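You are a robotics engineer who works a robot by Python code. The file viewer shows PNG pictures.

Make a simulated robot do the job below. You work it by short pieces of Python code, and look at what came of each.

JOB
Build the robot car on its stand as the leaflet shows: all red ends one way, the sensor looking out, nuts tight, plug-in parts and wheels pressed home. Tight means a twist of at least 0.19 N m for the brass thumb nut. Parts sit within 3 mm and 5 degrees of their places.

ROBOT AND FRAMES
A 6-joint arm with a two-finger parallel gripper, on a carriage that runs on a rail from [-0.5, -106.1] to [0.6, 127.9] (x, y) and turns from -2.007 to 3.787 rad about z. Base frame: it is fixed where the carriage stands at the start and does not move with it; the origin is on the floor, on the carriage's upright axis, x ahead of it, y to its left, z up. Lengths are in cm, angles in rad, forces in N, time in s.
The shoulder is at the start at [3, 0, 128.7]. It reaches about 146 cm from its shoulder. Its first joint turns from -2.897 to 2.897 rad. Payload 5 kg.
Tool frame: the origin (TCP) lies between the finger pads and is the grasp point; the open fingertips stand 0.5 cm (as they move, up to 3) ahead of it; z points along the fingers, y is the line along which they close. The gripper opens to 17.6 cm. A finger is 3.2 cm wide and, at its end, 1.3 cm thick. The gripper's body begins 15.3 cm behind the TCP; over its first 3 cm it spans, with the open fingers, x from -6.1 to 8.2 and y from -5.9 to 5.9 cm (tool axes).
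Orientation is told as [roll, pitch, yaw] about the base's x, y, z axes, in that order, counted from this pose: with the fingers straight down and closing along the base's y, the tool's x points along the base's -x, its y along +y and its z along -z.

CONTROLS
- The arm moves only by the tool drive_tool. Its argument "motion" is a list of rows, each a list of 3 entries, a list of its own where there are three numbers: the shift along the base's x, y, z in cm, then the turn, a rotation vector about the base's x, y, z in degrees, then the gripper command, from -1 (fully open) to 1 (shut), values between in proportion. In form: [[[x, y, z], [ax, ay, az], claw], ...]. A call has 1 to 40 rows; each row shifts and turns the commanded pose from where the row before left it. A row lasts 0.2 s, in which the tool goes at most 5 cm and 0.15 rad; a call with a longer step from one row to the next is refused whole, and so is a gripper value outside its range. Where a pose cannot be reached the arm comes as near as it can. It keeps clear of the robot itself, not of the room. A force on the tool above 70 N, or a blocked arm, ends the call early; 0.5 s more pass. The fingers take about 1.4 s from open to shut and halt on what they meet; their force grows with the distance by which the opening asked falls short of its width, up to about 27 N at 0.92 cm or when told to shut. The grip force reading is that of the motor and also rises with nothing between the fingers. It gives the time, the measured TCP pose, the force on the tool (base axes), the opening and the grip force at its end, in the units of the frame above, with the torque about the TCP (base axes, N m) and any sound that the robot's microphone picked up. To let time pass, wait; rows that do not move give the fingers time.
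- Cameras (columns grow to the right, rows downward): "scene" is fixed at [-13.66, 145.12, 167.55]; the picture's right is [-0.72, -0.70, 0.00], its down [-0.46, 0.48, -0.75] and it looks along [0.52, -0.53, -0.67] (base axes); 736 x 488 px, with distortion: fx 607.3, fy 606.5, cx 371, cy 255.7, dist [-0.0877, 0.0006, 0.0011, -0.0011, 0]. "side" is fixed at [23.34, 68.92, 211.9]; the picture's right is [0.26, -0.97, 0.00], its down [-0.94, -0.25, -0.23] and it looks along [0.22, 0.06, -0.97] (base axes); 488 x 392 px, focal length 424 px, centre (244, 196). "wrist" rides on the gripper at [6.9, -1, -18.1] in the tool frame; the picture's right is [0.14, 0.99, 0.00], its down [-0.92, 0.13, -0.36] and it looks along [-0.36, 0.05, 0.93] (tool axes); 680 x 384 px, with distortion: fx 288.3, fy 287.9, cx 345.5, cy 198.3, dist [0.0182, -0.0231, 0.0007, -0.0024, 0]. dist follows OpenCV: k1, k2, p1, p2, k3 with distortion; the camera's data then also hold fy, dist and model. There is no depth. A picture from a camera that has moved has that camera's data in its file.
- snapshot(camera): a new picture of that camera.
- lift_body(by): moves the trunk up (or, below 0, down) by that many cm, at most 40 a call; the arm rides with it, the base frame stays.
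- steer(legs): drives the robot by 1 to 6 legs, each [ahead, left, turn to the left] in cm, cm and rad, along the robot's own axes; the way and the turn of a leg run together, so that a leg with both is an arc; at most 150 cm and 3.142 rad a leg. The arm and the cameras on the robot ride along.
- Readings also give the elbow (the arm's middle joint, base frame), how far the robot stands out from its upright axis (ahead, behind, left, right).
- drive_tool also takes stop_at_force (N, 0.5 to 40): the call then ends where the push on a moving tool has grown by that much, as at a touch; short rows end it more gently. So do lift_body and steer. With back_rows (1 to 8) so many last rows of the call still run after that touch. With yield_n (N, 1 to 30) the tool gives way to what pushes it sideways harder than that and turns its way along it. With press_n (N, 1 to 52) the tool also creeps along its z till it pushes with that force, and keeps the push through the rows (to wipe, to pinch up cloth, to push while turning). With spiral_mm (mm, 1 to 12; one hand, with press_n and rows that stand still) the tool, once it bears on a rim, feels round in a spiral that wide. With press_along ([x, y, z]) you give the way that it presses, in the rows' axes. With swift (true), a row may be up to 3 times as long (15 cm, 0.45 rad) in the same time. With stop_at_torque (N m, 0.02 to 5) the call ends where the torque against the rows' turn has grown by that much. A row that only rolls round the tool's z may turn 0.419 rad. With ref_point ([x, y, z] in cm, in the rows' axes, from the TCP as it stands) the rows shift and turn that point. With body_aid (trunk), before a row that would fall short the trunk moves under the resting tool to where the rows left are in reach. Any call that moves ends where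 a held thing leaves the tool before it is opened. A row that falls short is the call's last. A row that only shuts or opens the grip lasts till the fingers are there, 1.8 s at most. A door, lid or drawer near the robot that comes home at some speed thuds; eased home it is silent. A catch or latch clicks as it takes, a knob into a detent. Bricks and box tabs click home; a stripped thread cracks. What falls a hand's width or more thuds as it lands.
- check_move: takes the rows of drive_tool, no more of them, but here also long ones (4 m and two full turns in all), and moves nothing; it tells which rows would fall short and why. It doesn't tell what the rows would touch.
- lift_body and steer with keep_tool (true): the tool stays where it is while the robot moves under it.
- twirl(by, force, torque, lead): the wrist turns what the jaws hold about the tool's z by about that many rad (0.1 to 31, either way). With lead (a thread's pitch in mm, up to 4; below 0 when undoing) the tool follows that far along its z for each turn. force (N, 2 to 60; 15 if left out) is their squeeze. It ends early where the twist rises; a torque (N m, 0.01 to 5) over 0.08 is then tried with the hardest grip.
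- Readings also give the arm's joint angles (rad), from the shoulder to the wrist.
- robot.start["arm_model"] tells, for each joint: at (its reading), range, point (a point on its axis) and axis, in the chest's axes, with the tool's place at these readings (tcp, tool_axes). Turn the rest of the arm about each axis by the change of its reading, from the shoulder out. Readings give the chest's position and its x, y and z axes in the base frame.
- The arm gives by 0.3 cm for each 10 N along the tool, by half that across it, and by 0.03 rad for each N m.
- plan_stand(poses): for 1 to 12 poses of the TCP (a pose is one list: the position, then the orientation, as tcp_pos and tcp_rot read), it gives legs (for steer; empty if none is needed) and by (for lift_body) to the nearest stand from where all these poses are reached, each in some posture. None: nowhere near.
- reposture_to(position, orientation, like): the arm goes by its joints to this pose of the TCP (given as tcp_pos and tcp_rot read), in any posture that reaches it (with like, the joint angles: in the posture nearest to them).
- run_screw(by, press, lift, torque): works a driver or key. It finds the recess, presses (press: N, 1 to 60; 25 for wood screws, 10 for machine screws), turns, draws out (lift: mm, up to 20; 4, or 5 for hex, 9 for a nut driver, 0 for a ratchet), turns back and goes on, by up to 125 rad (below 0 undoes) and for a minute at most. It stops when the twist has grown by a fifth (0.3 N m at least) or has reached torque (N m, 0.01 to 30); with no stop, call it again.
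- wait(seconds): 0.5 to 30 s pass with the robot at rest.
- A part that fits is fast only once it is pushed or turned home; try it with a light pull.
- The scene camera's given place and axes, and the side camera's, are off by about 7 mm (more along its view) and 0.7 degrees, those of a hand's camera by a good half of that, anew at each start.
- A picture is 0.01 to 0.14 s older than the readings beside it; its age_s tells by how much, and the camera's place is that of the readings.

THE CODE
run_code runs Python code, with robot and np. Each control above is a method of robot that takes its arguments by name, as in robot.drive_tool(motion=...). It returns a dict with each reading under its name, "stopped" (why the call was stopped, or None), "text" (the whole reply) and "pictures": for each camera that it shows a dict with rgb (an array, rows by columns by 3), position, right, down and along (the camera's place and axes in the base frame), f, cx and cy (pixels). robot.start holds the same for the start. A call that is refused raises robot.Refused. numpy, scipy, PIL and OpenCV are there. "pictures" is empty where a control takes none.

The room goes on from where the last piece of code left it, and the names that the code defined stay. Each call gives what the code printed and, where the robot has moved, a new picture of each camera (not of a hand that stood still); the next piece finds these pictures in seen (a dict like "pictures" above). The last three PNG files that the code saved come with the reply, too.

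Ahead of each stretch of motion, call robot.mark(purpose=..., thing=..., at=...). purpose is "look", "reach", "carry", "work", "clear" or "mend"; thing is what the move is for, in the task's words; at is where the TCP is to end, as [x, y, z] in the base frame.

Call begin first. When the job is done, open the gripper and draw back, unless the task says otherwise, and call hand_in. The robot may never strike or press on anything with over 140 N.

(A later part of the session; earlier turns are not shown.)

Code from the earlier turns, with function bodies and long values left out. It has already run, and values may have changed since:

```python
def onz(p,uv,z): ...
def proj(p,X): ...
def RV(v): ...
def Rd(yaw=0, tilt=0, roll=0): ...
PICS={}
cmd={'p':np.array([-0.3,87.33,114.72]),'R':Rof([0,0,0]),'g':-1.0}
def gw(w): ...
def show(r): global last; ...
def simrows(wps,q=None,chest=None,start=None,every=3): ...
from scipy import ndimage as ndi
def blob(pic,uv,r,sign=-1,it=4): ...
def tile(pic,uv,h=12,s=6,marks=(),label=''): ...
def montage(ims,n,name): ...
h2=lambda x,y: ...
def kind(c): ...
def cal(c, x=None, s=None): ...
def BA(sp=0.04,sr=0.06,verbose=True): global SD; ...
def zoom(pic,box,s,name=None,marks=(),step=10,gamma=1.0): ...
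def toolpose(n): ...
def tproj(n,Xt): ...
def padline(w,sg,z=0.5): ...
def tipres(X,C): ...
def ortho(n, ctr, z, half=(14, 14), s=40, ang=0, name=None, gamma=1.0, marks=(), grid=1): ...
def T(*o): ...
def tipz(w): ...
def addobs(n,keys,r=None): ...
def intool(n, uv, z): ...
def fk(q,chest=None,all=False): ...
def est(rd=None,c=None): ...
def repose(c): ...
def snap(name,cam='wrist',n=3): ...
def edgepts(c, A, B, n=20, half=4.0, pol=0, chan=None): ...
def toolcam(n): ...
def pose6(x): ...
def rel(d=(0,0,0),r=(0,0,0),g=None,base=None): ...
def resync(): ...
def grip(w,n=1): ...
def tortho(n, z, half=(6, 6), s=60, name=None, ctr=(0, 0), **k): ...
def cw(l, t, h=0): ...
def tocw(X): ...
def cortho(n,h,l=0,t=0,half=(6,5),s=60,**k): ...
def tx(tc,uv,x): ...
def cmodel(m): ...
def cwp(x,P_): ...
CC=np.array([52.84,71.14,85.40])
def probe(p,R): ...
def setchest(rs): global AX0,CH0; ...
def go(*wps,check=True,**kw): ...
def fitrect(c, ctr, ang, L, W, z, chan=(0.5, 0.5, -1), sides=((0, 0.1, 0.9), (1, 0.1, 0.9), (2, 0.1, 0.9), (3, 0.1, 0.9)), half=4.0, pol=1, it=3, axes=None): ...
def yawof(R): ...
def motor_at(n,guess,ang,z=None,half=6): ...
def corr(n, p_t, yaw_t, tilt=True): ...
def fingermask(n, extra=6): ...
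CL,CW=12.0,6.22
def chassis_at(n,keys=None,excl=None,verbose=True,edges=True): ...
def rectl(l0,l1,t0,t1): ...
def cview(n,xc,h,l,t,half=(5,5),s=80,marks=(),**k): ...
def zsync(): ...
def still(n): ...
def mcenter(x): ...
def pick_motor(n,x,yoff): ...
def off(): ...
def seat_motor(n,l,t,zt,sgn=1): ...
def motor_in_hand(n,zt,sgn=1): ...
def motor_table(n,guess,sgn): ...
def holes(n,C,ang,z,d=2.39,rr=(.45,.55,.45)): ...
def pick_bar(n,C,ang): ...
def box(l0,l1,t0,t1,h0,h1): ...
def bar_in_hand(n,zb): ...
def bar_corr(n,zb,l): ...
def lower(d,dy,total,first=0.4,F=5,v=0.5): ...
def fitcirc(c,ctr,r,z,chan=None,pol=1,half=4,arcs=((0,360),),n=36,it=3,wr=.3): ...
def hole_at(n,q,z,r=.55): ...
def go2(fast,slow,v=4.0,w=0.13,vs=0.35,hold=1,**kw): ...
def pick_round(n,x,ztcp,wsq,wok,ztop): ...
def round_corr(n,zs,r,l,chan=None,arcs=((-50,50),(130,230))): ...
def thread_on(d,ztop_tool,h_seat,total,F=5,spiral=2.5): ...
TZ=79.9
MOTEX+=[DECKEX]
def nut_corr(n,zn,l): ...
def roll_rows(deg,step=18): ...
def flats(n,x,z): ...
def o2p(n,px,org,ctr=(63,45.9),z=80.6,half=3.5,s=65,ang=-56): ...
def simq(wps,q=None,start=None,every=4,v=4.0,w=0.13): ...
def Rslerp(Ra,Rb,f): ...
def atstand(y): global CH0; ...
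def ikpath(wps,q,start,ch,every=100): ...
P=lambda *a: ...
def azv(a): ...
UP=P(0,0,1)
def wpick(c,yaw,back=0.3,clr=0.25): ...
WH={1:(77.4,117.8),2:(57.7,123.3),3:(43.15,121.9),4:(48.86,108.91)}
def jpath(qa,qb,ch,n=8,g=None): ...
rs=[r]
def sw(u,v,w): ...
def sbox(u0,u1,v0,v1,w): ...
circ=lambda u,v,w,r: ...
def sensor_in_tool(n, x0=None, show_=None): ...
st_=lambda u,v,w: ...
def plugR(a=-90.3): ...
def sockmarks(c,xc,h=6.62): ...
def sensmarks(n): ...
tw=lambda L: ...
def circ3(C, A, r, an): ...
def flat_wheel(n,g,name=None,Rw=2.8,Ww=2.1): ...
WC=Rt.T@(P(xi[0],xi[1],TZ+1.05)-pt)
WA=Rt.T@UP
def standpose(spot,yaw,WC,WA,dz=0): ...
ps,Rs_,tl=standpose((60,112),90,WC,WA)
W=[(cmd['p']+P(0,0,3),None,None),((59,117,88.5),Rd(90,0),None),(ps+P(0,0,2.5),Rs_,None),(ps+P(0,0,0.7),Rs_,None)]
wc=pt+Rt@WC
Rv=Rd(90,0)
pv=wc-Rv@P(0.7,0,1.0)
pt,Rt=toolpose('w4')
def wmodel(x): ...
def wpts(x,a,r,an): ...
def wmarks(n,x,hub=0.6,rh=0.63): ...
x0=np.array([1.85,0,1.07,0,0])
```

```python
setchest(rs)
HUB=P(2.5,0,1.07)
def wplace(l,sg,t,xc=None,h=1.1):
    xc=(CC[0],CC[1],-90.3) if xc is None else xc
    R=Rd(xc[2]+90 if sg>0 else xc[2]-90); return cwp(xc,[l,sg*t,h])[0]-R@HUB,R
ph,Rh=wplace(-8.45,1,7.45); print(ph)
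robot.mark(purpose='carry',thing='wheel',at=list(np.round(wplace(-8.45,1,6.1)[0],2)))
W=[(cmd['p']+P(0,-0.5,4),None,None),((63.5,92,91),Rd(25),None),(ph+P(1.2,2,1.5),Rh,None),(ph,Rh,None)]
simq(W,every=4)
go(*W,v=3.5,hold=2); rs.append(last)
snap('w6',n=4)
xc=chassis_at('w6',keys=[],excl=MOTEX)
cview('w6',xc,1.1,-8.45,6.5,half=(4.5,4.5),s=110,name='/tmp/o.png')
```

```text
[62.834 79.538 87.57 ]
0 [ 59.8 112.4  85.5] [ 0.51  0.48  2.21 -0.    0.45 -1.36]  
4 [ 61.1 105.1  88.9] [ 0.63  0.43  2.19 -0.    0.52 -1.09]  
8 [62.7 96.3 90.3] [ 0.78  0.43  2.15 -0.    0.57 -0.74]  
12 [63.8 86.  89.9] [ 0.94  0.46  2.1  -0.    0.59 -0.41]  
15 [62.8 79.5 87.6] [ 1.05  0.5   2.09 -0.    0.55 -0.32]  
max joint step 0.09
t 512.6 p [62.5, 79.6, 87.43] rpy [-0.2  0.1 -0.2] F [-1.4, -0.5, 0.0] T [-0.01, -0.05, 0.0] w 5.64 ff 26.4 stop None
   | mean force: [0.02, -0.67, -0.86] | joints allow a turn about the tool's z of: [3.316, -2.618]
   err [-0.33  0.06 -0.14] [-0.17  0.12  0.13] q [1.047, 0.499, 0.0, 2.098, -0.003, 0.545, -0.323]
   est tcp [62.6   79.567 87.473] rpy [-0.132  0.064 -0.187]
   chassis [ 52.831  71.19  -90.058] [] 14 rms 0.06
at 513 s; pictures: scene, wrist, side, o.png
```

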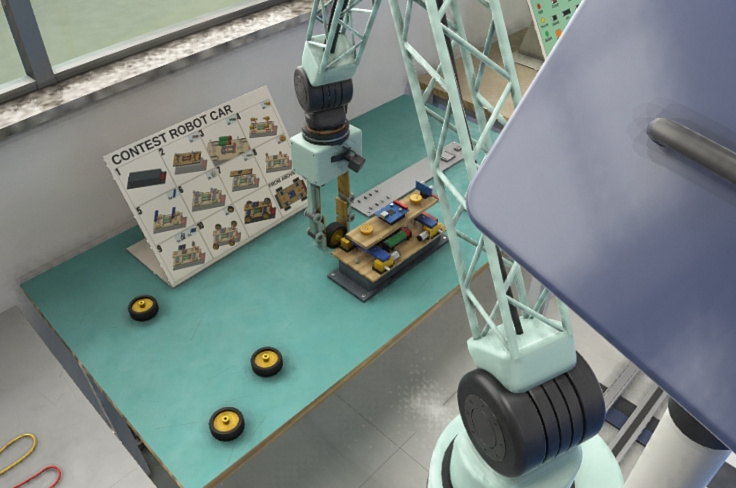

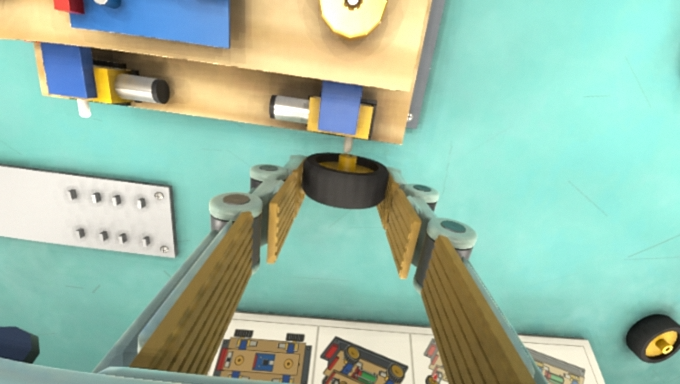

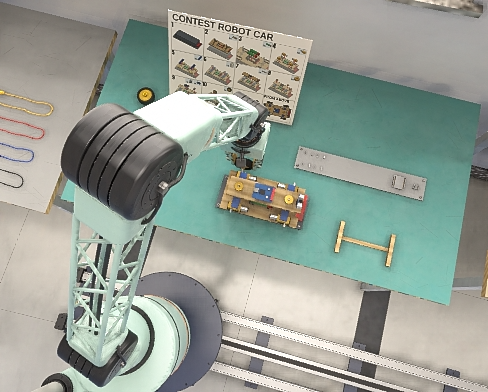

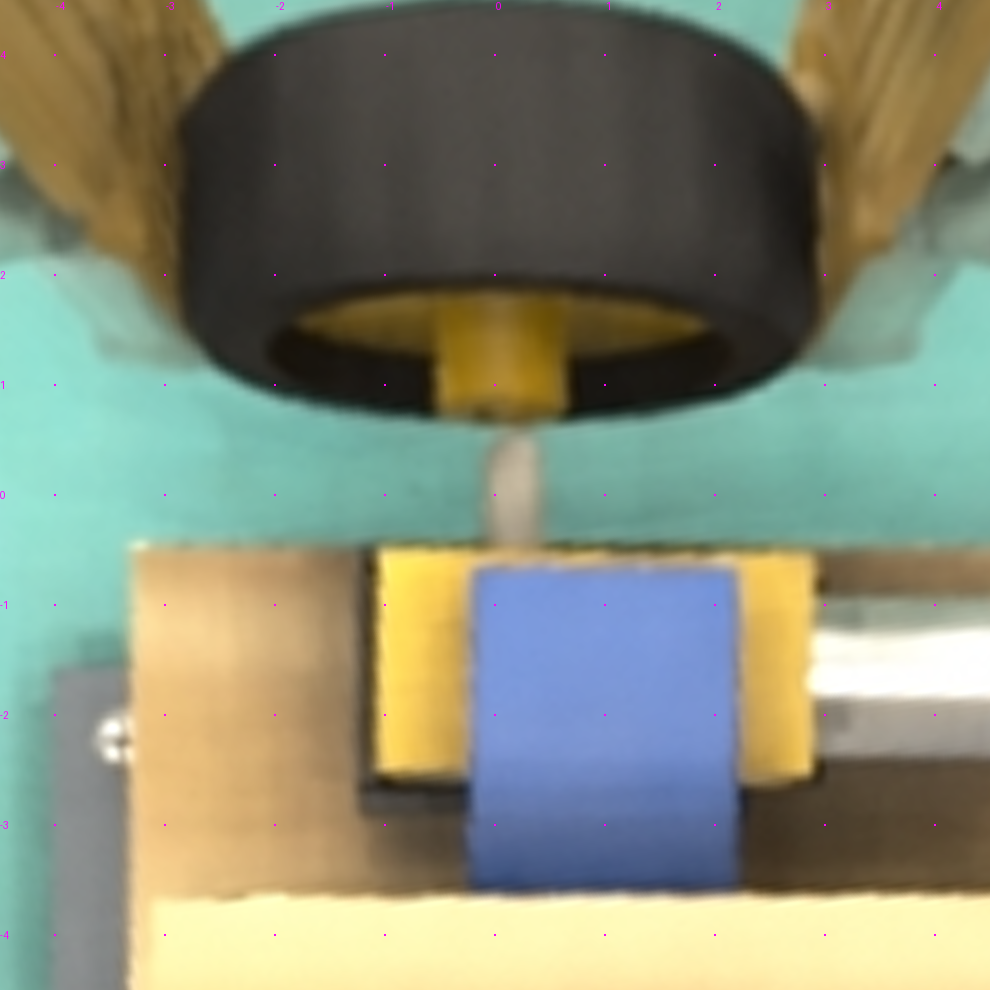

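```python
def prof_center(n,xc,l,ts,h,chan,half=1.0):
    # centre and width (along l) of a bright band at chassis coordinates
    c=cal(n); I=c['rgb'].astype(float)@np.array(chan,float); s=np.arange(-half,half,0.01); pr=0
    for t in ts:
        u=proj(c,cwp(xc,np.c_[l+s,np.full(len(s),t),np.full(len(s),h)])); pr=pr+ndi.map_coordinates(I,[u[:,1],u[:,0]],order=1)
    g=ndi.gaussian_filter1d(pr,4,order=1); a,b=s[np.argmax(g)],s[np.argmin(g)]; return round(l+(a+b)/2,3),round(b-a,3)
print('shaft',prof_center('w6',xc,-8.3,[6.3,6.45,6.6],1.1,(1,-1,0),0.7),'hub',prof_center('w6',xc,-8.3,[7.5,7.6,7.7],1.1,(1,0,0)))
print('front shaft',prof_center('w6',xc,8.3,[6.6,6.7],1.1,(1,-1,0),0.7))
c=cal('w6')
for h in (-0.1,0,0.1):
    out=[]
    for A,B in (((-12,4.0,h),(-12,5.9,h)),((12,4.5,h),(12,5.9,h))):
        E=edgepts(c,cwp(xc,A)[0],cwp(xc,B)[0],8,3,chan=[1,0,-1]); out.append(np.mean([tocw(onz(c,e[0],CC[2]+h))[0] for e in E]))
    print(h,out,out[1]-out[0],CL)
cview('w6',xc,0,0,4.5,half=(13,4),s=55,name='/tmp/o.png')
```

```text
shaft (np.float64(-8.28), np.float64(0.54)) hub (np.float64(-8.395), np.float64(1.17))
front shaft (np.float64(8.295), np.float64(0.75))
-0.1 [np.float64(-12.109505228854276), np.float64(11.976081219667819)] 24.085586448522093 12.0
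0 [np.float64(-12.088104488041463), np.float64(11.877296405909021)] 23.965400893950484 12.0
0.1 [np.float64(-12.066093100387928), np.float64(11.790680980961444)] 23.85677408134937 12.0
at 513 s; pictures: o.png
```

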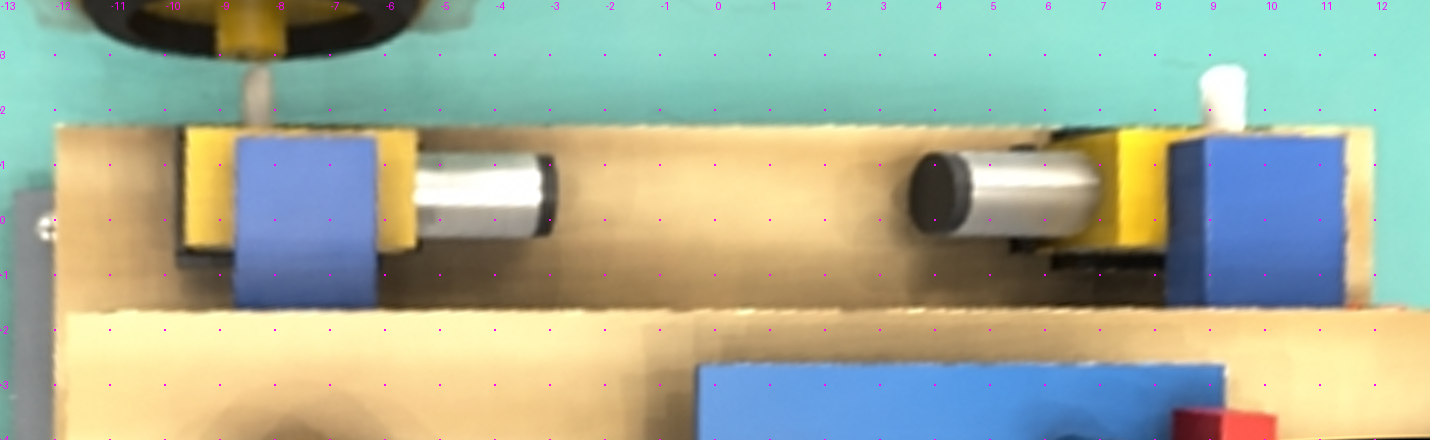

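```python
robot.mark(purpose='work',thing='wheel',at=[61.3,79.45,87.6])
p0=est()[0]
d=P(0,-0.10,0.13)
r=go(rel(d+P(-0.03,0,0)),rel(d+P(-1.6,0,0)),v=0.16,ease=False,stop_at_force=4); rs.append(last)
print('moved',est()[0]-p0)
snap('w7')
xc=chassis_at('w7',keys=[],excl=MOTEX)
cview('w7',xc,1.1,-8.3,6.5,half=(4,3),s=120,name='/tmp/o.png')
```

```text
t 514.4 p [62.24, 79.49, 87.71] rpy [-0.2  0.2 -0.2] F [1.2, 0.1, -1.1] T [-0.01, 0.0, 0.0] w 5.64 ff 26.7 stop stopped in row 6: the force on the tool changed by as much as was asked; the commanded pose now lies on the row's line, as far along as the tool got
   | joints allow a turn about the tool's z of: [3.316, -2.618] | stopped in row 6: the force on the tool changed by as much as was asked; the commanded pose now lies on the row's line, as far along as the tool got
   err [1.01 0.05 0.01] [-0.17  0.23  0.13] q [1.049, 0.494, 0.0, 2.103, -0.005, 0.546, -0.325]
moved [-0.316 -0.072  0.21 ]
   est tcp [62.289 79.493 87.674] rpy [-0.126  0.102 -0.16 ]
   chassis [ 52.86   71.251 -90.078] [] 18 rms 0.12
at 514 s; pictures: scene, wrist, side, o.png
```

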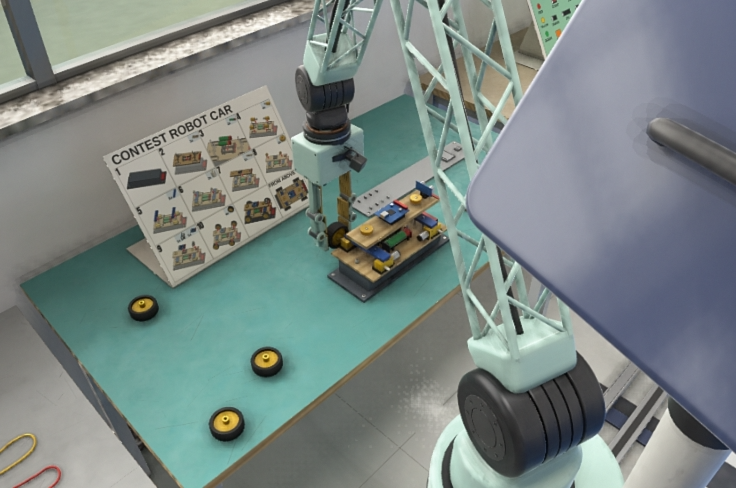

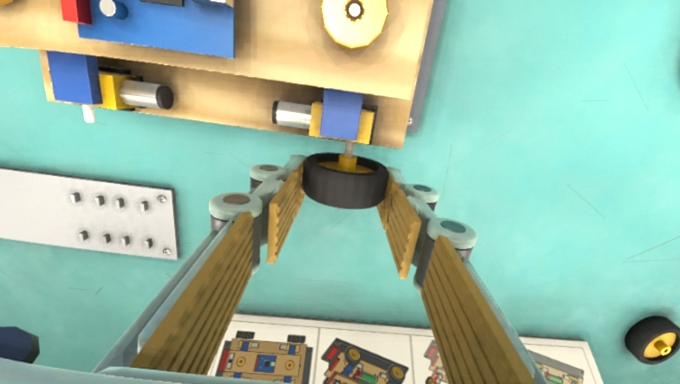

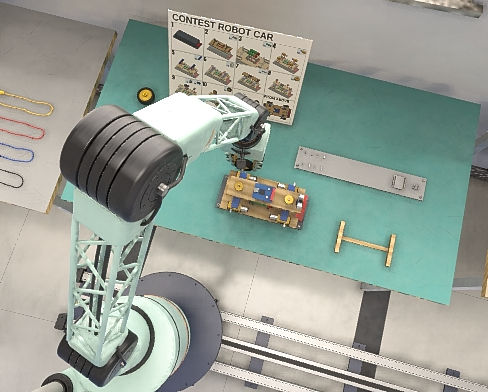

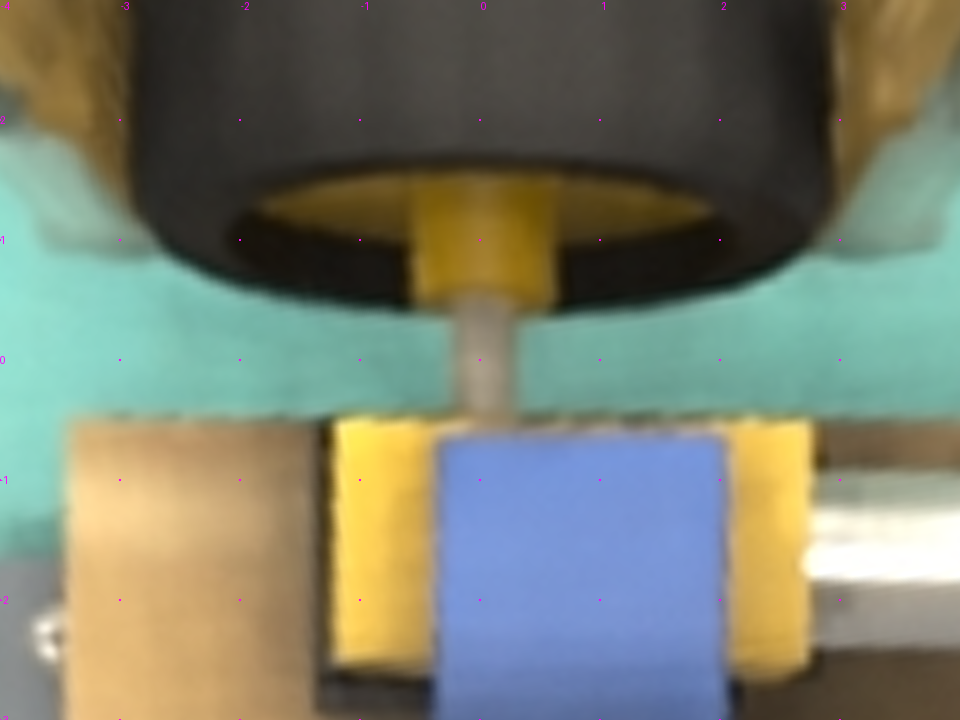

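```python
resync(); p0=est()[0]
r=go(rel(P(-1.6,0,0)),v=0.16,ease=False,stop_at_force=14); rs.append(last)
print('moved',est()[0]-p0); resync()
snap('w8')
xc=chassis_at('w8',keys=[],excl=MOTEX)
cview('w8',xc,1.1,-8.3,6.5,half=(4,3),s=120,name='/tmp/o.png')
```

```text
t 517.0 p [61.34, 79.38, 87.58] rpy [-0.1 -0.2 -0.6] F [2.2, 0.2, -1.0] T [0.02, 0.08, -0.02] w 5.64 ff 26.9 stop stopped in row 10: the force on the tool changed by as much as was asked; the commanded pose now lies on the row's line, as far along as the tool got
   | joints allow a turn about the tool's z of: [3.316, -2.618] | heard: snap | stopped in row 10: the force on the tool changed by as much as was asked; the commanded pose now lies on the row's line, as far along as the tool got
   err [ 0.67 -0.12 -0.12] [ 0.07 -0.38 -0.45] q [1.056, 0.485, 0.0, 2.124, 0.0, 0.527, -0.328]
moved [-0.831 -0.1   -0.06 ]
   est tcp [61.409 79.385 87.636] rpy [-0.084 -0.302 -0.6  ]
   chassis [ 52.894  71.138 -89.992] [] 13 rms 0.12
at 517 s; pictures: scene, wrist, side, o.png
```

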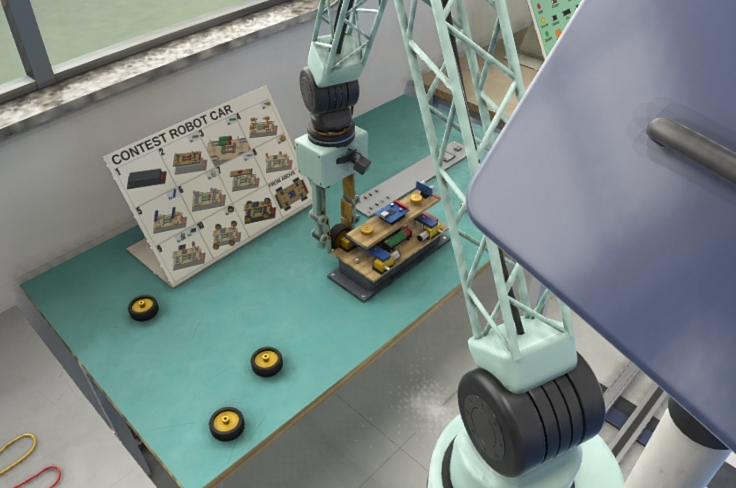

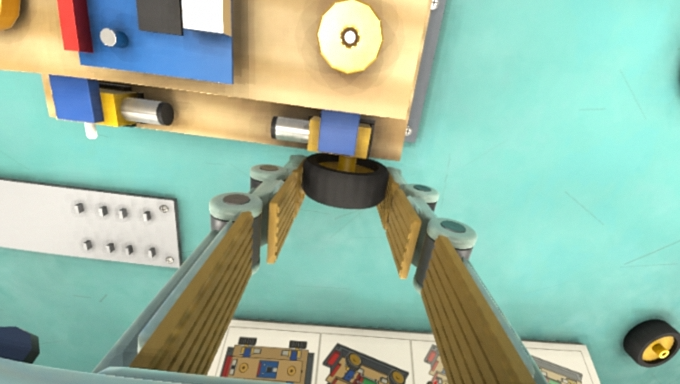

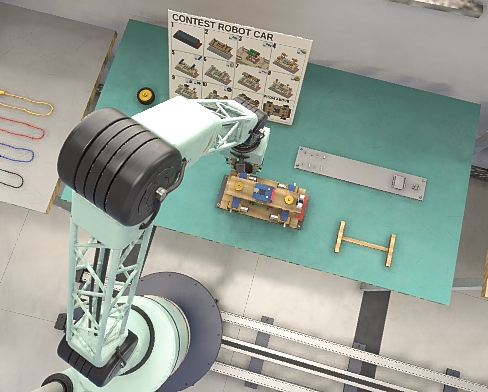

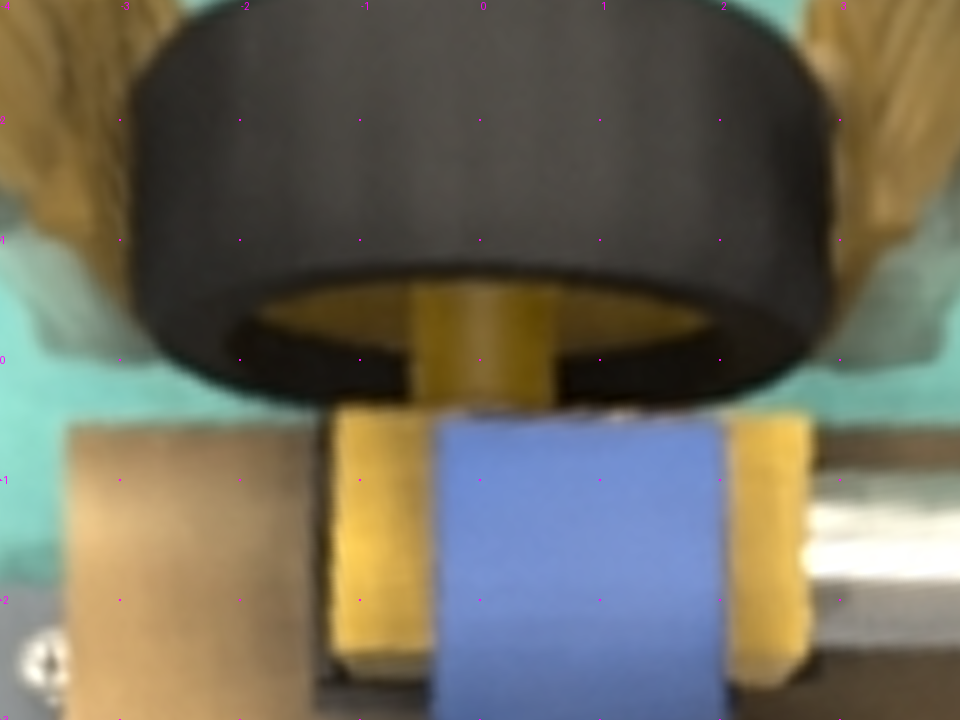

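```python
p0=est()[0]
r=go(rel(P(0.6,0,0)),v=0.08,ease=False,stop_at_force=5); print('moved',est()[0]-p0); resync()
snap('w9'); xc=chassis_at('w9',keys=[],excl=MOTEX)
pt,Rt=toolpose('w9'); print('hub t',(pt+Rt@HUB)[0]-cwp(xc,[-8.3,0,0])[0][0])
cview('w9',xc,1.1,-8.3,6.5,half=(4,3),s=120,name='/tmp/o.png')
```

```text
t 519.0 p [61.46, 79.44, 87.5] rpy [ 0.3 -0.1 -0.6] F [-0.2, -0.3, -1.0] T [-0.03, 0.01, -0.01] w 5.64 ff 26.4 stop stopped in row 7: the force on the tool changed by as much as was asked; the commanded pose now lies on the row's line, as far along as the tool got
   | joints allow a turn about the tool's z of: [3.316, -2.618] | stopped in row 7: the force on the tool changed by as much as was asked; the commanded pose now lies on the row's line, as far along as the tool got
   err [-0.57  0.04 -0.14] [ 0.38  0.22 -0.  ] q [1.058, 0.487, 0.0, 2.119, 0.005, 0.534, -0.333]
moved [ 0.089 -0.026 -0.017]
   est tcp [61.514 79.381 87.61 ] rpy [ 0.154 -0.105 -0.617]
   chassis [ 52.972  71.153 -90.104] [] 14 rms 0.09
hub t 6.029426711450775
at 519 s; pictures: scene, wrist, side, o.png
```

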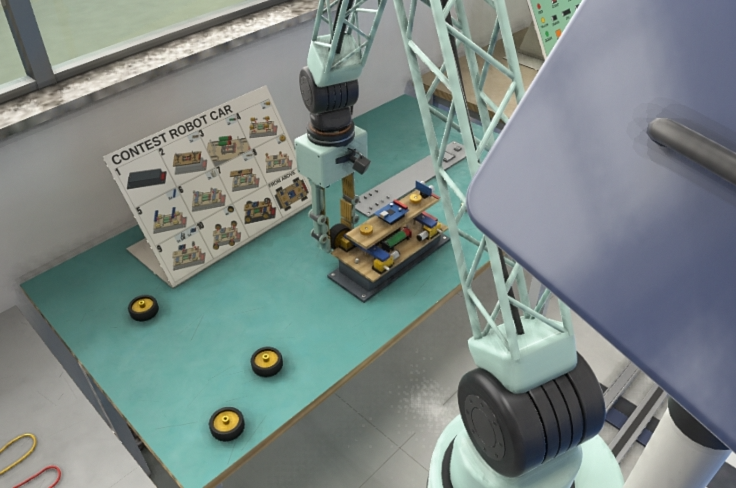

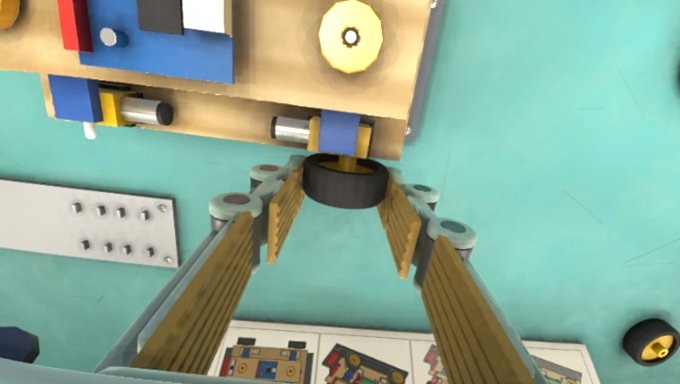

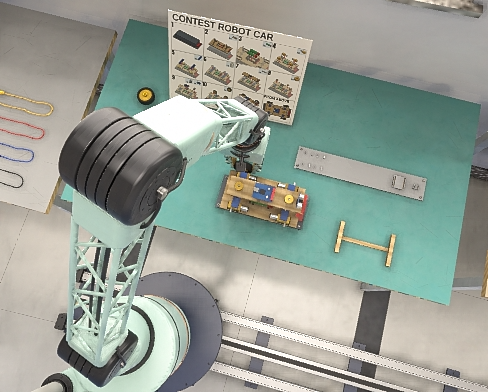

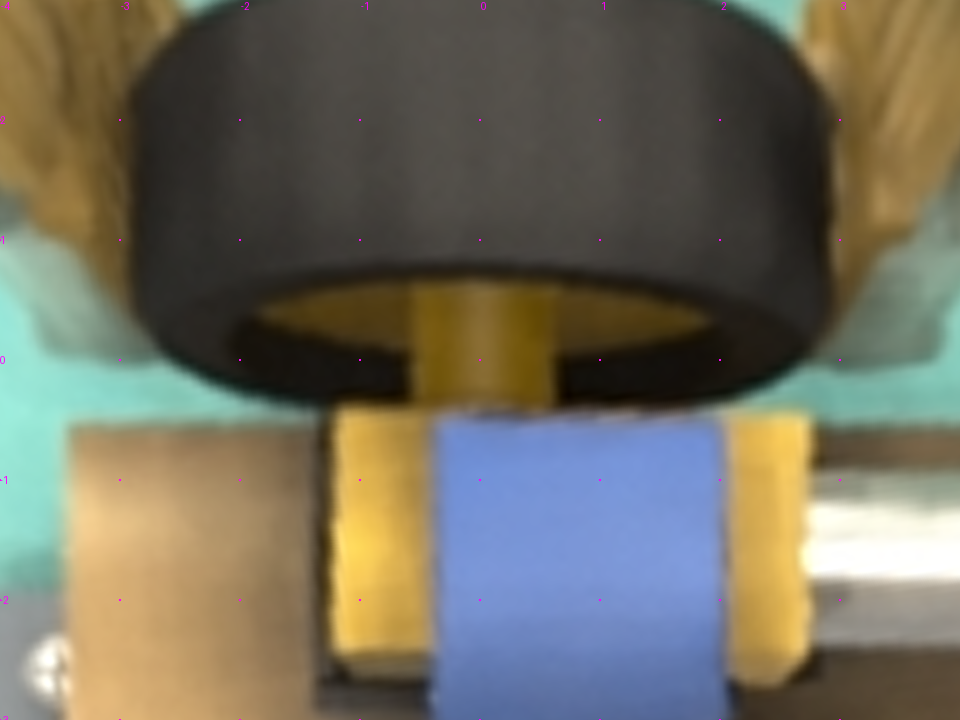

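```python
robot.mark(purpose='clear',thing='wheel',at=[62.5,79.4,94.5])
grip(7.4)
pp,Rp=wpick(WH[1],90,0.2,0.35); print(pp)
robot.mark(purpose='reach',thing='wheel',at=list(np.round(pp,2)))
W=[(cmd['p']+P(0.8,0,6.5),None,None),((66,96,97),Rd(40,-10),gw(7.6)),((73,116,94),Rd(82,-38),None),(pp-4.0*Rp[:,2]+1.0*UP,Rp,None)]
simq(W,every=4)
go(*W,v=4.0,hold=2); rs.append(last)
snap('x0')
xt,xb,xi=flat_wheel('x0',WH[1],'/tmp/z.png')
```

```text
t 519.5 p [61.49, 79.45, 87.66] rpy [ 0.2 -0.1 -0.6] F [0.8, -1.0, -0.7] T [0.01, 0.0, 0.01] w 7.46 ff 0.0 stop None
   | mean force: [-0.03, 0.14, -0.85] | joints allow a turn about the tool's z of: [3.316, -2.618]
[ 77.6   118.963  83.446]
0 [61.7 79.4 89.4] [ 1.06  0.46  2.1   0.01  0.57 -0.33]  
4 [64.  87.1 95.5] [ 0.9   0.42  2.01 -0.07  0.78 -0.45]  
8 [67.  98.9 96.6] [ 0.64  0.47  1.9  -0.22  0.95 -0.58]  
12 [ 71.2 110.8  94.8] [ 0.36  0.63  1.74 -0.47  1.16 -0.6 ]  
16 [ 76.8 120.8  88.5] [ 0.19  0.83  1.56 -0.66  1.28 -0.64]  
17 [ 77.6 121.8  87.3] [ 0.17  0.86  1.53 -0.68  1.29 -0.65]  
max joint step 0.08
t 523.7 p [77.51, 121.83, 87.21] rpy [ 0.5 45.5 90.5] F [1.0, 0.2, -0.4] T [-0.01, -0.01, 0.03] w 7.63 ff 0.1 stop None
   | mean force: [0.53, 0.63, -0.9] | joints allow a turn about the tool's z of: [3.665, -2.269]
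   err [-0.09  0.04 -0.06] [-0.49  0.32  0.14] q [0.171, 0.869, 0.0, 1.532, -0.684, 1.3, -0.648]
   est tcp [ 77.565 121.828  87.245] rpy [ 0.378 45.497 90.515]
   top [ 77.753 117.984   2.844] 0.22 bottom [ 77.748 117.869   2.801] 0.35 rim [ 77.742 117.862   2.145] 0.1
at 524 s; pictures: scene, wrist, side, z.png
```

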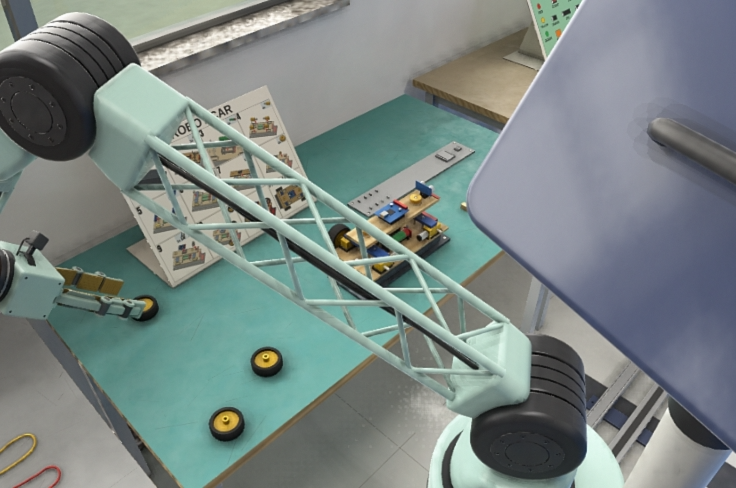

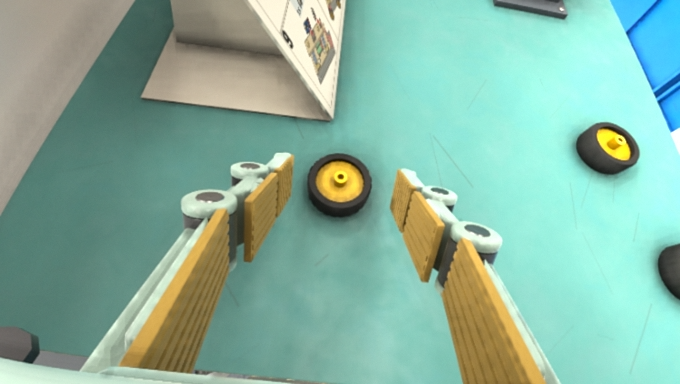

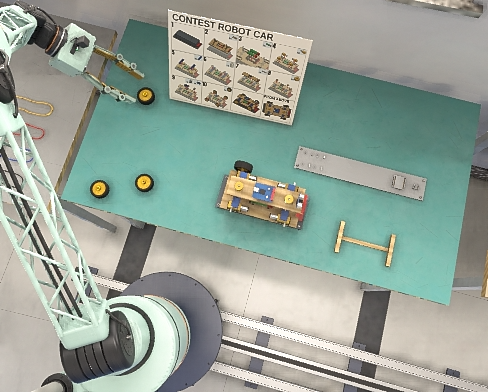

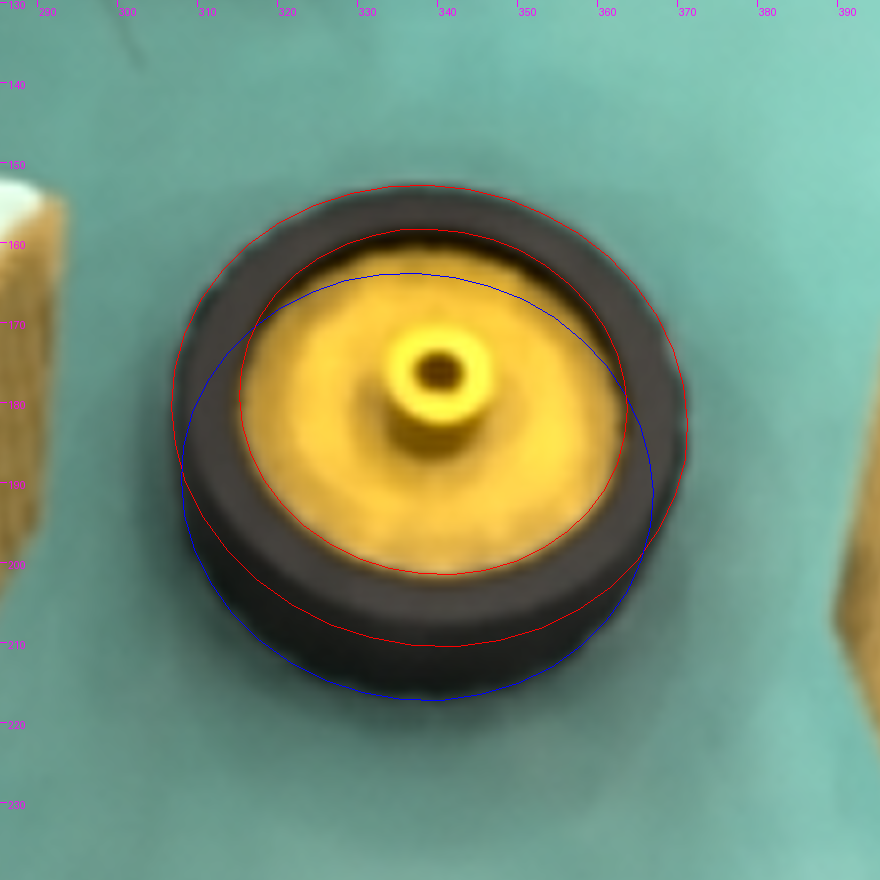

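```python
def pick_wheel(ctr,yaw,n,extra=P(0,0,0)):
    global WC,WA
    pp,Rp=wpick(ctr,yaw,0.15,0.38)
    r=go((pp+extra,Rp,gw(6.9)),v=1.5,hold=1,stop_at_force=6); rs.append(last)
    assert not r['stopped']
    snap(n+'a'); xt,xb,xi=flat_wheel(n+'a',ctr)
    pt,Rt=toolpose(n+'a'); ap=pt+Rt@P(-1.6,0,2.92)-P(xi[0],xi[1],TZ); back=-ap@azv(yaw+180); side=ap@azv(yaw+90); print('back',back,'side',side,'z',ap[2])
    assert -0.15<back<0.5 and abs(side)<0.4 and 0.1<ap[2]<0.6
    grip(4.4); rs.append(last); snap(n+'b')
    c=cal(n+'b'); a0=yaw; xi,r3,p3=fitcirc(c,xi[:2],2.15,TZ+2.1,chan=(1,0,-1),half=4,arcs=((a0-80,a0+80),),n=60,wr=0.3); print(xi,r3)
    pt,Rt=toolpose(n+'b'); WC=Rt.T@(P(xi[0],xi[1],TZ+1.05)-pt); WA=Rt.T@UP; print('wheel centre / axis in tool',WC,WA)
pick_wheel((77.74,117.86),90,'x1',P(0.08,0,0))
ps,Rs_,tl=standpose((65,112),90,WC,WA); print(ps,tl,'low corner',(ps+Rs_@P(1.6,0,2.92))[2]-TZ,'cam',ps+Rs_@P(6.9,-1,-18.1))
W=[(cmd['p']+P(-0.5,0,3),None,None),((69,116,88.5),Rd(90,-5),None),(ps+P(0,0,2.5),Rs_,None),(ps+P(0,0,0.7),Rs_,None)]
simq(W,every=3,w=0.1)
```

```text
t 526.5 p [77.94, 119.04, 83.52] rpy [ 0.1 45.1 90.3] F [0.2, 0.0, 1.0] T [-0.04, 0.03, -0.01] w 6.92 ff 0.0 stop None
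   | joints allow a turn about the tool's z of: [3.491, -2.269]
   err [0.12 0.1  0.04] [-0.09  0.04  0.26] q [0.202, 0.894, 0.0, 1.576, -0.714, 1.229, -0.616]
   est tcp [ 77.875 118.969  83.494] rpy [ 0.117 45.104 90.335]
   top [ 77.702 117.952   2.847] 0.21 bottom [ 77.695 117.874   2.801] 0.41 rim [ 77.688 117.833   2.147] 0.13
back 0.19654490738052746 side -0.186410785660982 z 0.3997443707825141
t 527.1 p [77.94, 119.04, 83.54] rpy [ 0.1 45.2 90.2] F [0.2, -0.3, 0.1] T [-0.02, -0.04, -0.01] w 5.73 ff 26.5 stop None
   | mean force: [-0.44, 0.17, -0.22] | joints allow a turn about the tool's z of: [3.491, -2.269]
   est tcp [ 77.915 118.987  83.534] rpy [ 0.087 45.139 90.274]
[ 77.903 117.845   2.157] 0.14
wheel centre / axis in tool [-1.027  0.014  2.632] [ 0.709  0.001 -0.705]
[ 65.014 109.416  83.872] 44.849999999999724 low corner 0.7734431636828276 cam [66.014 91.759 91.838]
0 [ 77.5 118.9  85.2] [ 0.2   0.87  1.58 -0.71  1.24 -0.63]  
3 [ 74.5 117.9  87.2] [ 0.26  0.73  1.73 -0.58  1.03 -0.73]  
6 [ 71.  116.7  88. ] [ 0.36  0.6   1.88 -0.35  0.78 -0.95]  
9 [ 68.5 115.1  88.2] [ 0.51  0.53  2.01  0.05  0.6  -1.41]  
12 [ 67.1 112.9  87.5] [ 0.68  0.53  2.08  0.59  0.6  -2.04]  
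15 [ 65.8 110.7  86.8] [ 0.85  0.59  2.12  0.95  0.77 -2.52]  
18 [ 65.  109.4  84.6] [ 0.94  0.68  2.13  1.07  0.9  -2.73]  
max joint step 0.22
at 527 s; pictures: scene, wrist, side
```

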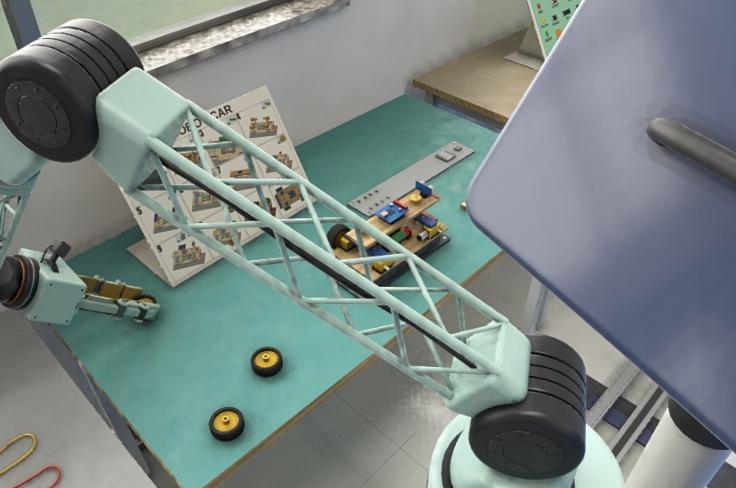

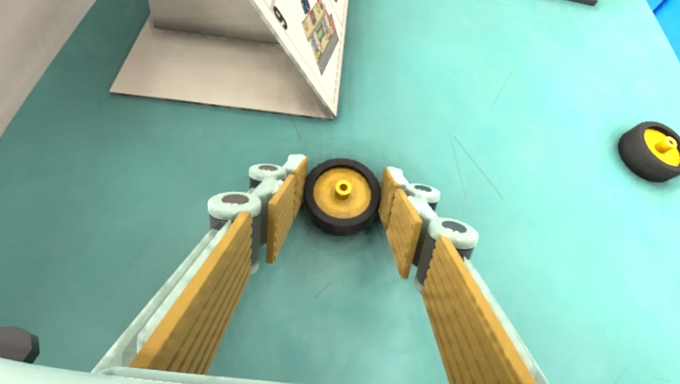

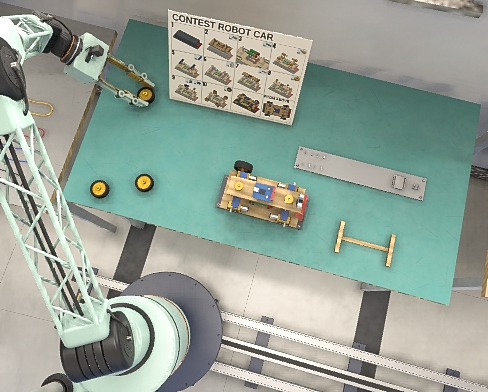

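```python
def stand_regrip(W,ps,Rs_,yaw,n):
    global HUB
    robot.mark(purpose='carry',thing='wheel',at=list(np.round(ps,2)))
    go(*W,w=0.10); rs.append(last)
    r=go((ps+P(0,0,-0.6),Rs_,None),v=0.3,ease=False,stop_at_force=3); zsync(); rs.append(last)
    assert r['stopped'] and r['width']>5.4
    snap(n+'a'); pt,Rt=toolpose(n+'a'); wc=pt+Rt@WC; print('wheel centre',wc,'axis',Rt@WA)
    assert abs(wc[2]-82.77)<0.2
    Rv=Rd(yaw,0); pv=wc-Rv@P(0.7,0,1.0)
    robot.mark(purpose='reach',thing='wheel',at=list(np.round(pv,2)))
    grip(7.0)
    go(((cmd['p']+pv)/2+P(0,0,0.2),Rd(yaw,22),None),(pv,Rv,None),w=0.10,hold=1); rs.append(last)
    snap(n+'b'); pt,Rt=toolpose(n+'b'); print('in tool',Rt.T@(wc-pt))
    tc=toolcam(n+'b'); u=proj(tc,Rt.T@(wc-pt)+P(1.3,0,-0.6))[0]; px=PICS[n+'b']['rgb'][int(u[1])-1:int(u[1])+2,int(u[0])-1:int(u[0])+2].reshape(-1,3).mean(0); print('hub colour',u,px)
    assert px[0]>px[2]+30
    grip(4.4); rs.append(last); snap(n+'c',n=4); pt,Rt=toolpose(n+'c'); HUB=P(2.5,0,pt[2]-82.76); print('HUB',HUB)
    zoom(n+'c',(290,140,400,220),10,'/tmp/z.png',gamma=0.7,marks=wmarks(n+'c',np.array([2.0,0,HUB[2],0,0]),0.5))
stand_regrip(W,ps,Rs_,90,'x2')
```

```text
t 531.4 p [64.99, 109.58, 84.54] rpy [ -0.5 -44.7  90.1] F [-0.1, 0.1, 0.1] T [0.04, -0.02, -0.05] w 5.73 ff 26.2 stop None
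   | joints allow a turn about the tool's z of: [5.76, -0.175]
   err [-0.02  0.16 -0.03] [-0.16 -0.33 -0.2 ] q [0.937, 0.681, 0.0, 2.138, 1.082, 0.894, -2.738]
t 532.8 p [64.94, 109.47, 83.86] rpy [ -0.3 -44.6  90.6] F [-1.2, -0.2, -0.5] T [0.02, 0.04, 0.04] w 5.73 ff 27.1 stop stopped in row 5: the force on the tool changed by as much as was asked; the commanded pose now lies on the row's line, as far along as the tool got
   | joints allow a turn about the tool's z of: [5.76, -0.175] | stopped in row 5: the force on the tool changed by as much as was asked; the commanded pose now lies on the row's line, as far along as the tool got
   err [-0.07  0.05  0.59] [-0.22 -0.25  0.34] q [0.937, 0.691, 0.0, 2.133, 1.079, 0.89, -2.747]
   est tcp [ 65.019 109.516  83.939] rpy [ -0.444 -44.597  90.626]
wheel centre [ 64.998 112.095  82.786] axis [ 0.004 -1.     0.005]
t 533.4 p [64.94, 109.48, 83.85] rpy [ -0.3 -44.6  90.6] F [0.6, -0.3, -0.7] T [-0.02, 0.02, -0.03] w 7.01 ff 0.1 stop None
   | mean force: [0.24, -0.24, 0.53] | joints allow a turn about the tool's z of: [5.76, -0.175]
t 535.7 p [64.96, 112.83, 83.53] rpy [-0.3 -0.2 90.4] F [0.4, -1.0, 0.4] T [-0.04, 0.0, -0.05] w 7.01 ff 0.1 stop None
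   | joints allow a turn about the tool's z of: [4.363, -1.571]
   err [-0.04  0.03 -0.26] [ 0.17 -0.29  0.41] q [0.515, 0.555, 0.0, 2.114, 0.002, 0.468, -1.377]
   est tcp [ 65.001 112.87   83.539] rpy [-0.254 -0.129 90.423]
in tool [0.777 0.012 0.752]
hub colour [347.06 164.89] [193.889 149.333  41.222]
t 536.5 p [64.93, 112.8, 83.52] rpy [-0.3 -0.1 90.4] F [-0.5, 0.1, -0.8] T [0.01, -0.05, 0.04] w 5.6 ff 26.3 stop None
   | mean force: [-0.05, 0.1, 0.18] | joints allow a turn about the tool's z of: [4.363, -1.571]
   est tcp [ 64.944 112.881  83.522] rpy [-0.239 -0.03  90.439]
HUB [2.5   0.    0.762]
at 537 s; pictures: scene, wrist, side, z.png
```

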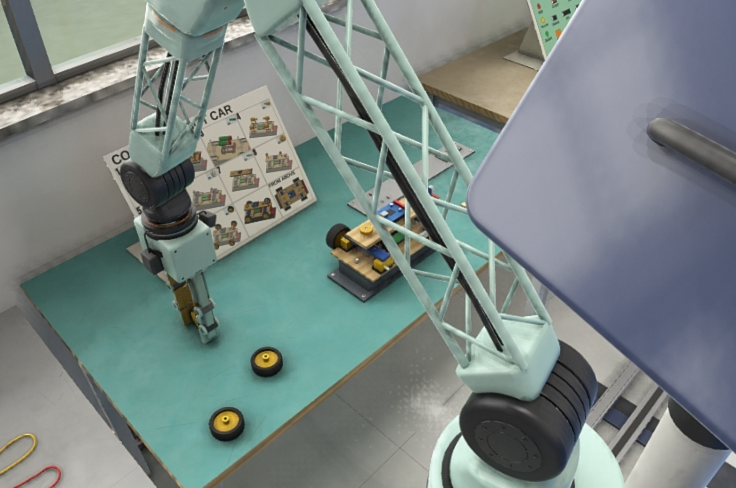

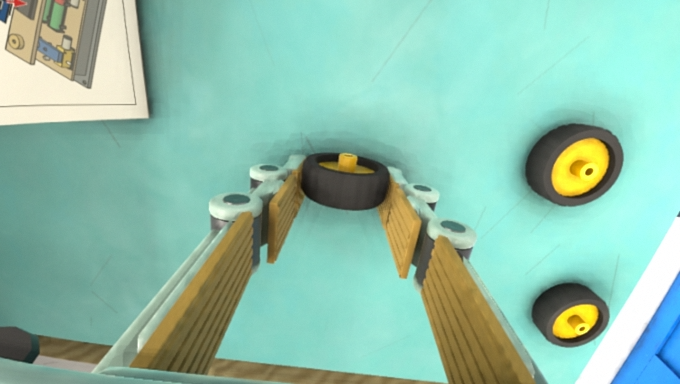

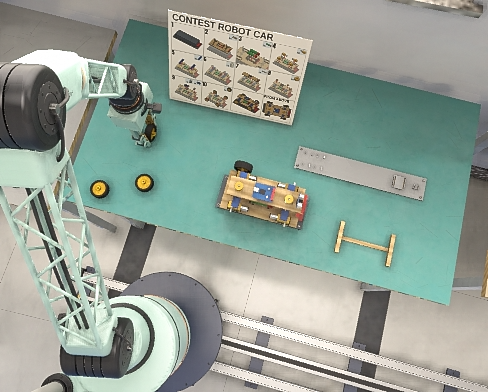

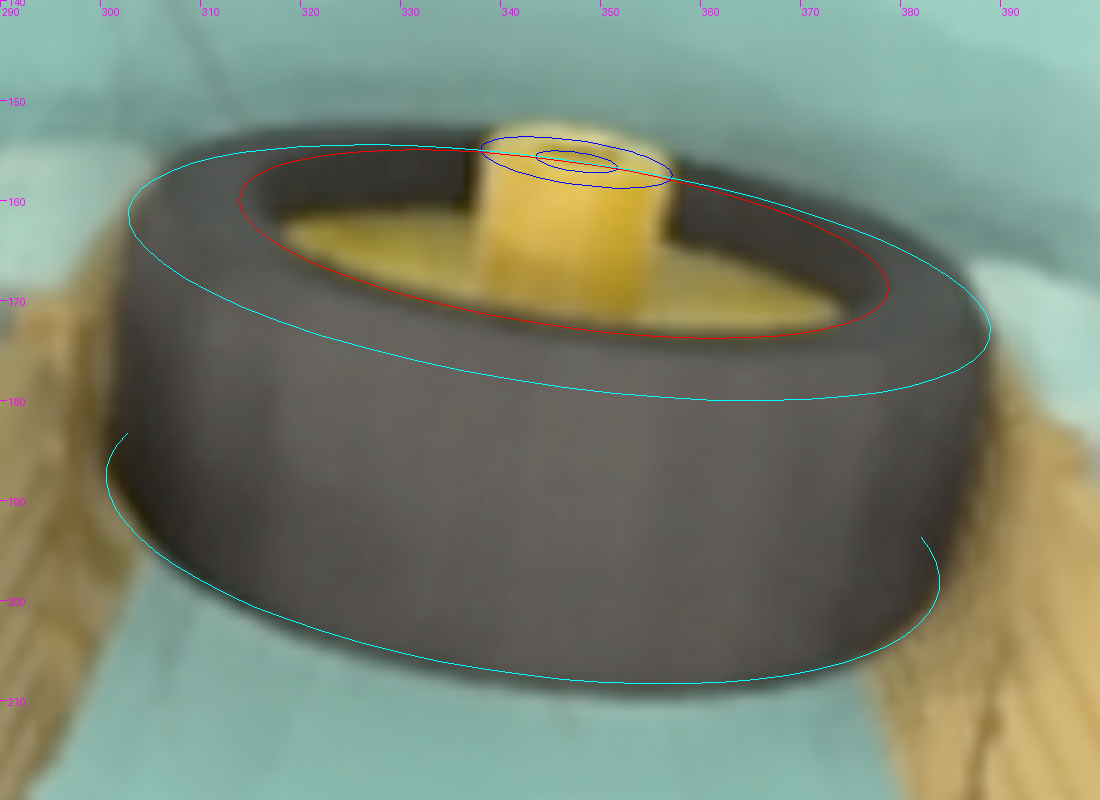

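```python
def band(n,xc,l,ts,h,chan,half=1.0,sg=1):
    c=cal(n); I=c['rgb'].astype(float)@np.array(chan,float); s=np.arange(-half,half,0.01); pr=0
    for t in ts:
        u=proj(c,cwp(xc,np.c_[l+s,np.full(len(s),t*sg),np.full(len(s),h)])); pr=pr+ndi.map_coordinates(I,[u[:,1],u[:,0]],order=1)
    g=ndi.gaussian_filter1d(pr,4,order=1); a,b=s[np.argmax(g)],s[np.argmin(g)]; return float(round(l+(a+b)/2,3)),float(round(b-a,3))
def look_shaft(n,l,sg):
    snap(n,n=4); xc=chassis_at(n,keys=[],excl=MOTEX); pt,Rt=toolpose(n); H=pt+Rt@HUB
    a=np.radians(xc[2]); d=H-P(xc[0],xc[1],CC[2]); hl,ht,hh=d@azv(xc[2]),d@azv(xc[2]+90),d[2]
    sh=band(n,xc,l,[6.35,6.5,6.65],1.15,(1,-1,0),0.7,sg); hb=band(n,xc,hl,abs(ht)+np.array([.2,.3,.4]),hh,(1,0,0),1.0,sg)
    c=cal(n); L=[]
    for A,B in (((-12,4.0*sg,0),(-12,5.9*sg,0)),((12,4.5*sg,0),(12,5.9*sg,0))):
        try: L.append(np.median([(onz(c,e[0],CC[2])-P(xc[0],xc[1],0))@azv(xc[2]) for e in edgepts(c,cwp(xc,A)[0],cwp(xc,B)[0],8,3,chan=[1,0,-1])]))
        except Exception: L.append(np.nan)
    print('hub l,t,h',np.round([hl,ht,hh],3),'shaft',sh,'hub seen',hb,'ends',np.round(L,2),'axis tilt',np.degrees(Rt[2,0]).round(2))
    cview(n,xc,1.15,l,6.5*sg,half=(4,3),s=120,name='/tmp/o.png')
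    return xc,sh[0]-hb[0],1.15-hh,abs(ht)
ph,Rh=wplace(8.25,1,7.6,xc=(52.9,71.17,-90.15),h=1.17); print(ph)
robot.mark(purpose='carry',thing='wheel',at=list(np.round(ph-P(1.55,0,0),2)))
W=[(cmd['p']+P(0,-0.5,4),None,None),((67,90,92),Rd(35),None),((66.5,70,90.5),Rh,None),(ph+P(1.2,0.8,0.8),Rh,None),(ph,Rh,None)]
go(*W,v=3.8,hold=2); rs.append(last)
xc,dl,dh,ht=look_shaft('x3',8.25,1); print(dl,dh,ht)
```

```text
[62.978 62.894 87.332]
t 540.7 p [62.82, 62.75, 87.22] rpy [-0.1  0.1  0.2] F [0.2, -0.3, -0.4] T [0.02, 0.05, 0.0] w 5.6 ff 26.3 stop None
   | mean force: [-0.26, -0.46, -0.51] | joints allow a turn about the tool's z of: [3.491, -2.443]
   err [-0.16 -0.14 -0.11] [-0.06  0.06  0.32] q [1.272, 0.578, 0.0, 1.929, -0.003, 0.635, -0.555]
   est tcp [62.884 62.744 87.259] rpy [-0.075  0.048  0.187]
   chassis [ 52.896  71.253 -90.357] [] 13 rms 0.08
hub l,t,h [8.471 7.54  1.099] shaft (8.31, 0.56) hub seen (8.456, 1.19) ends [-11.97  12.  ] axis tilt 0.05
-0.14599999999999902 0.05125706223587079 7.539939763328648
at 541 s; pictures: scene, wrist, side, o.png
```

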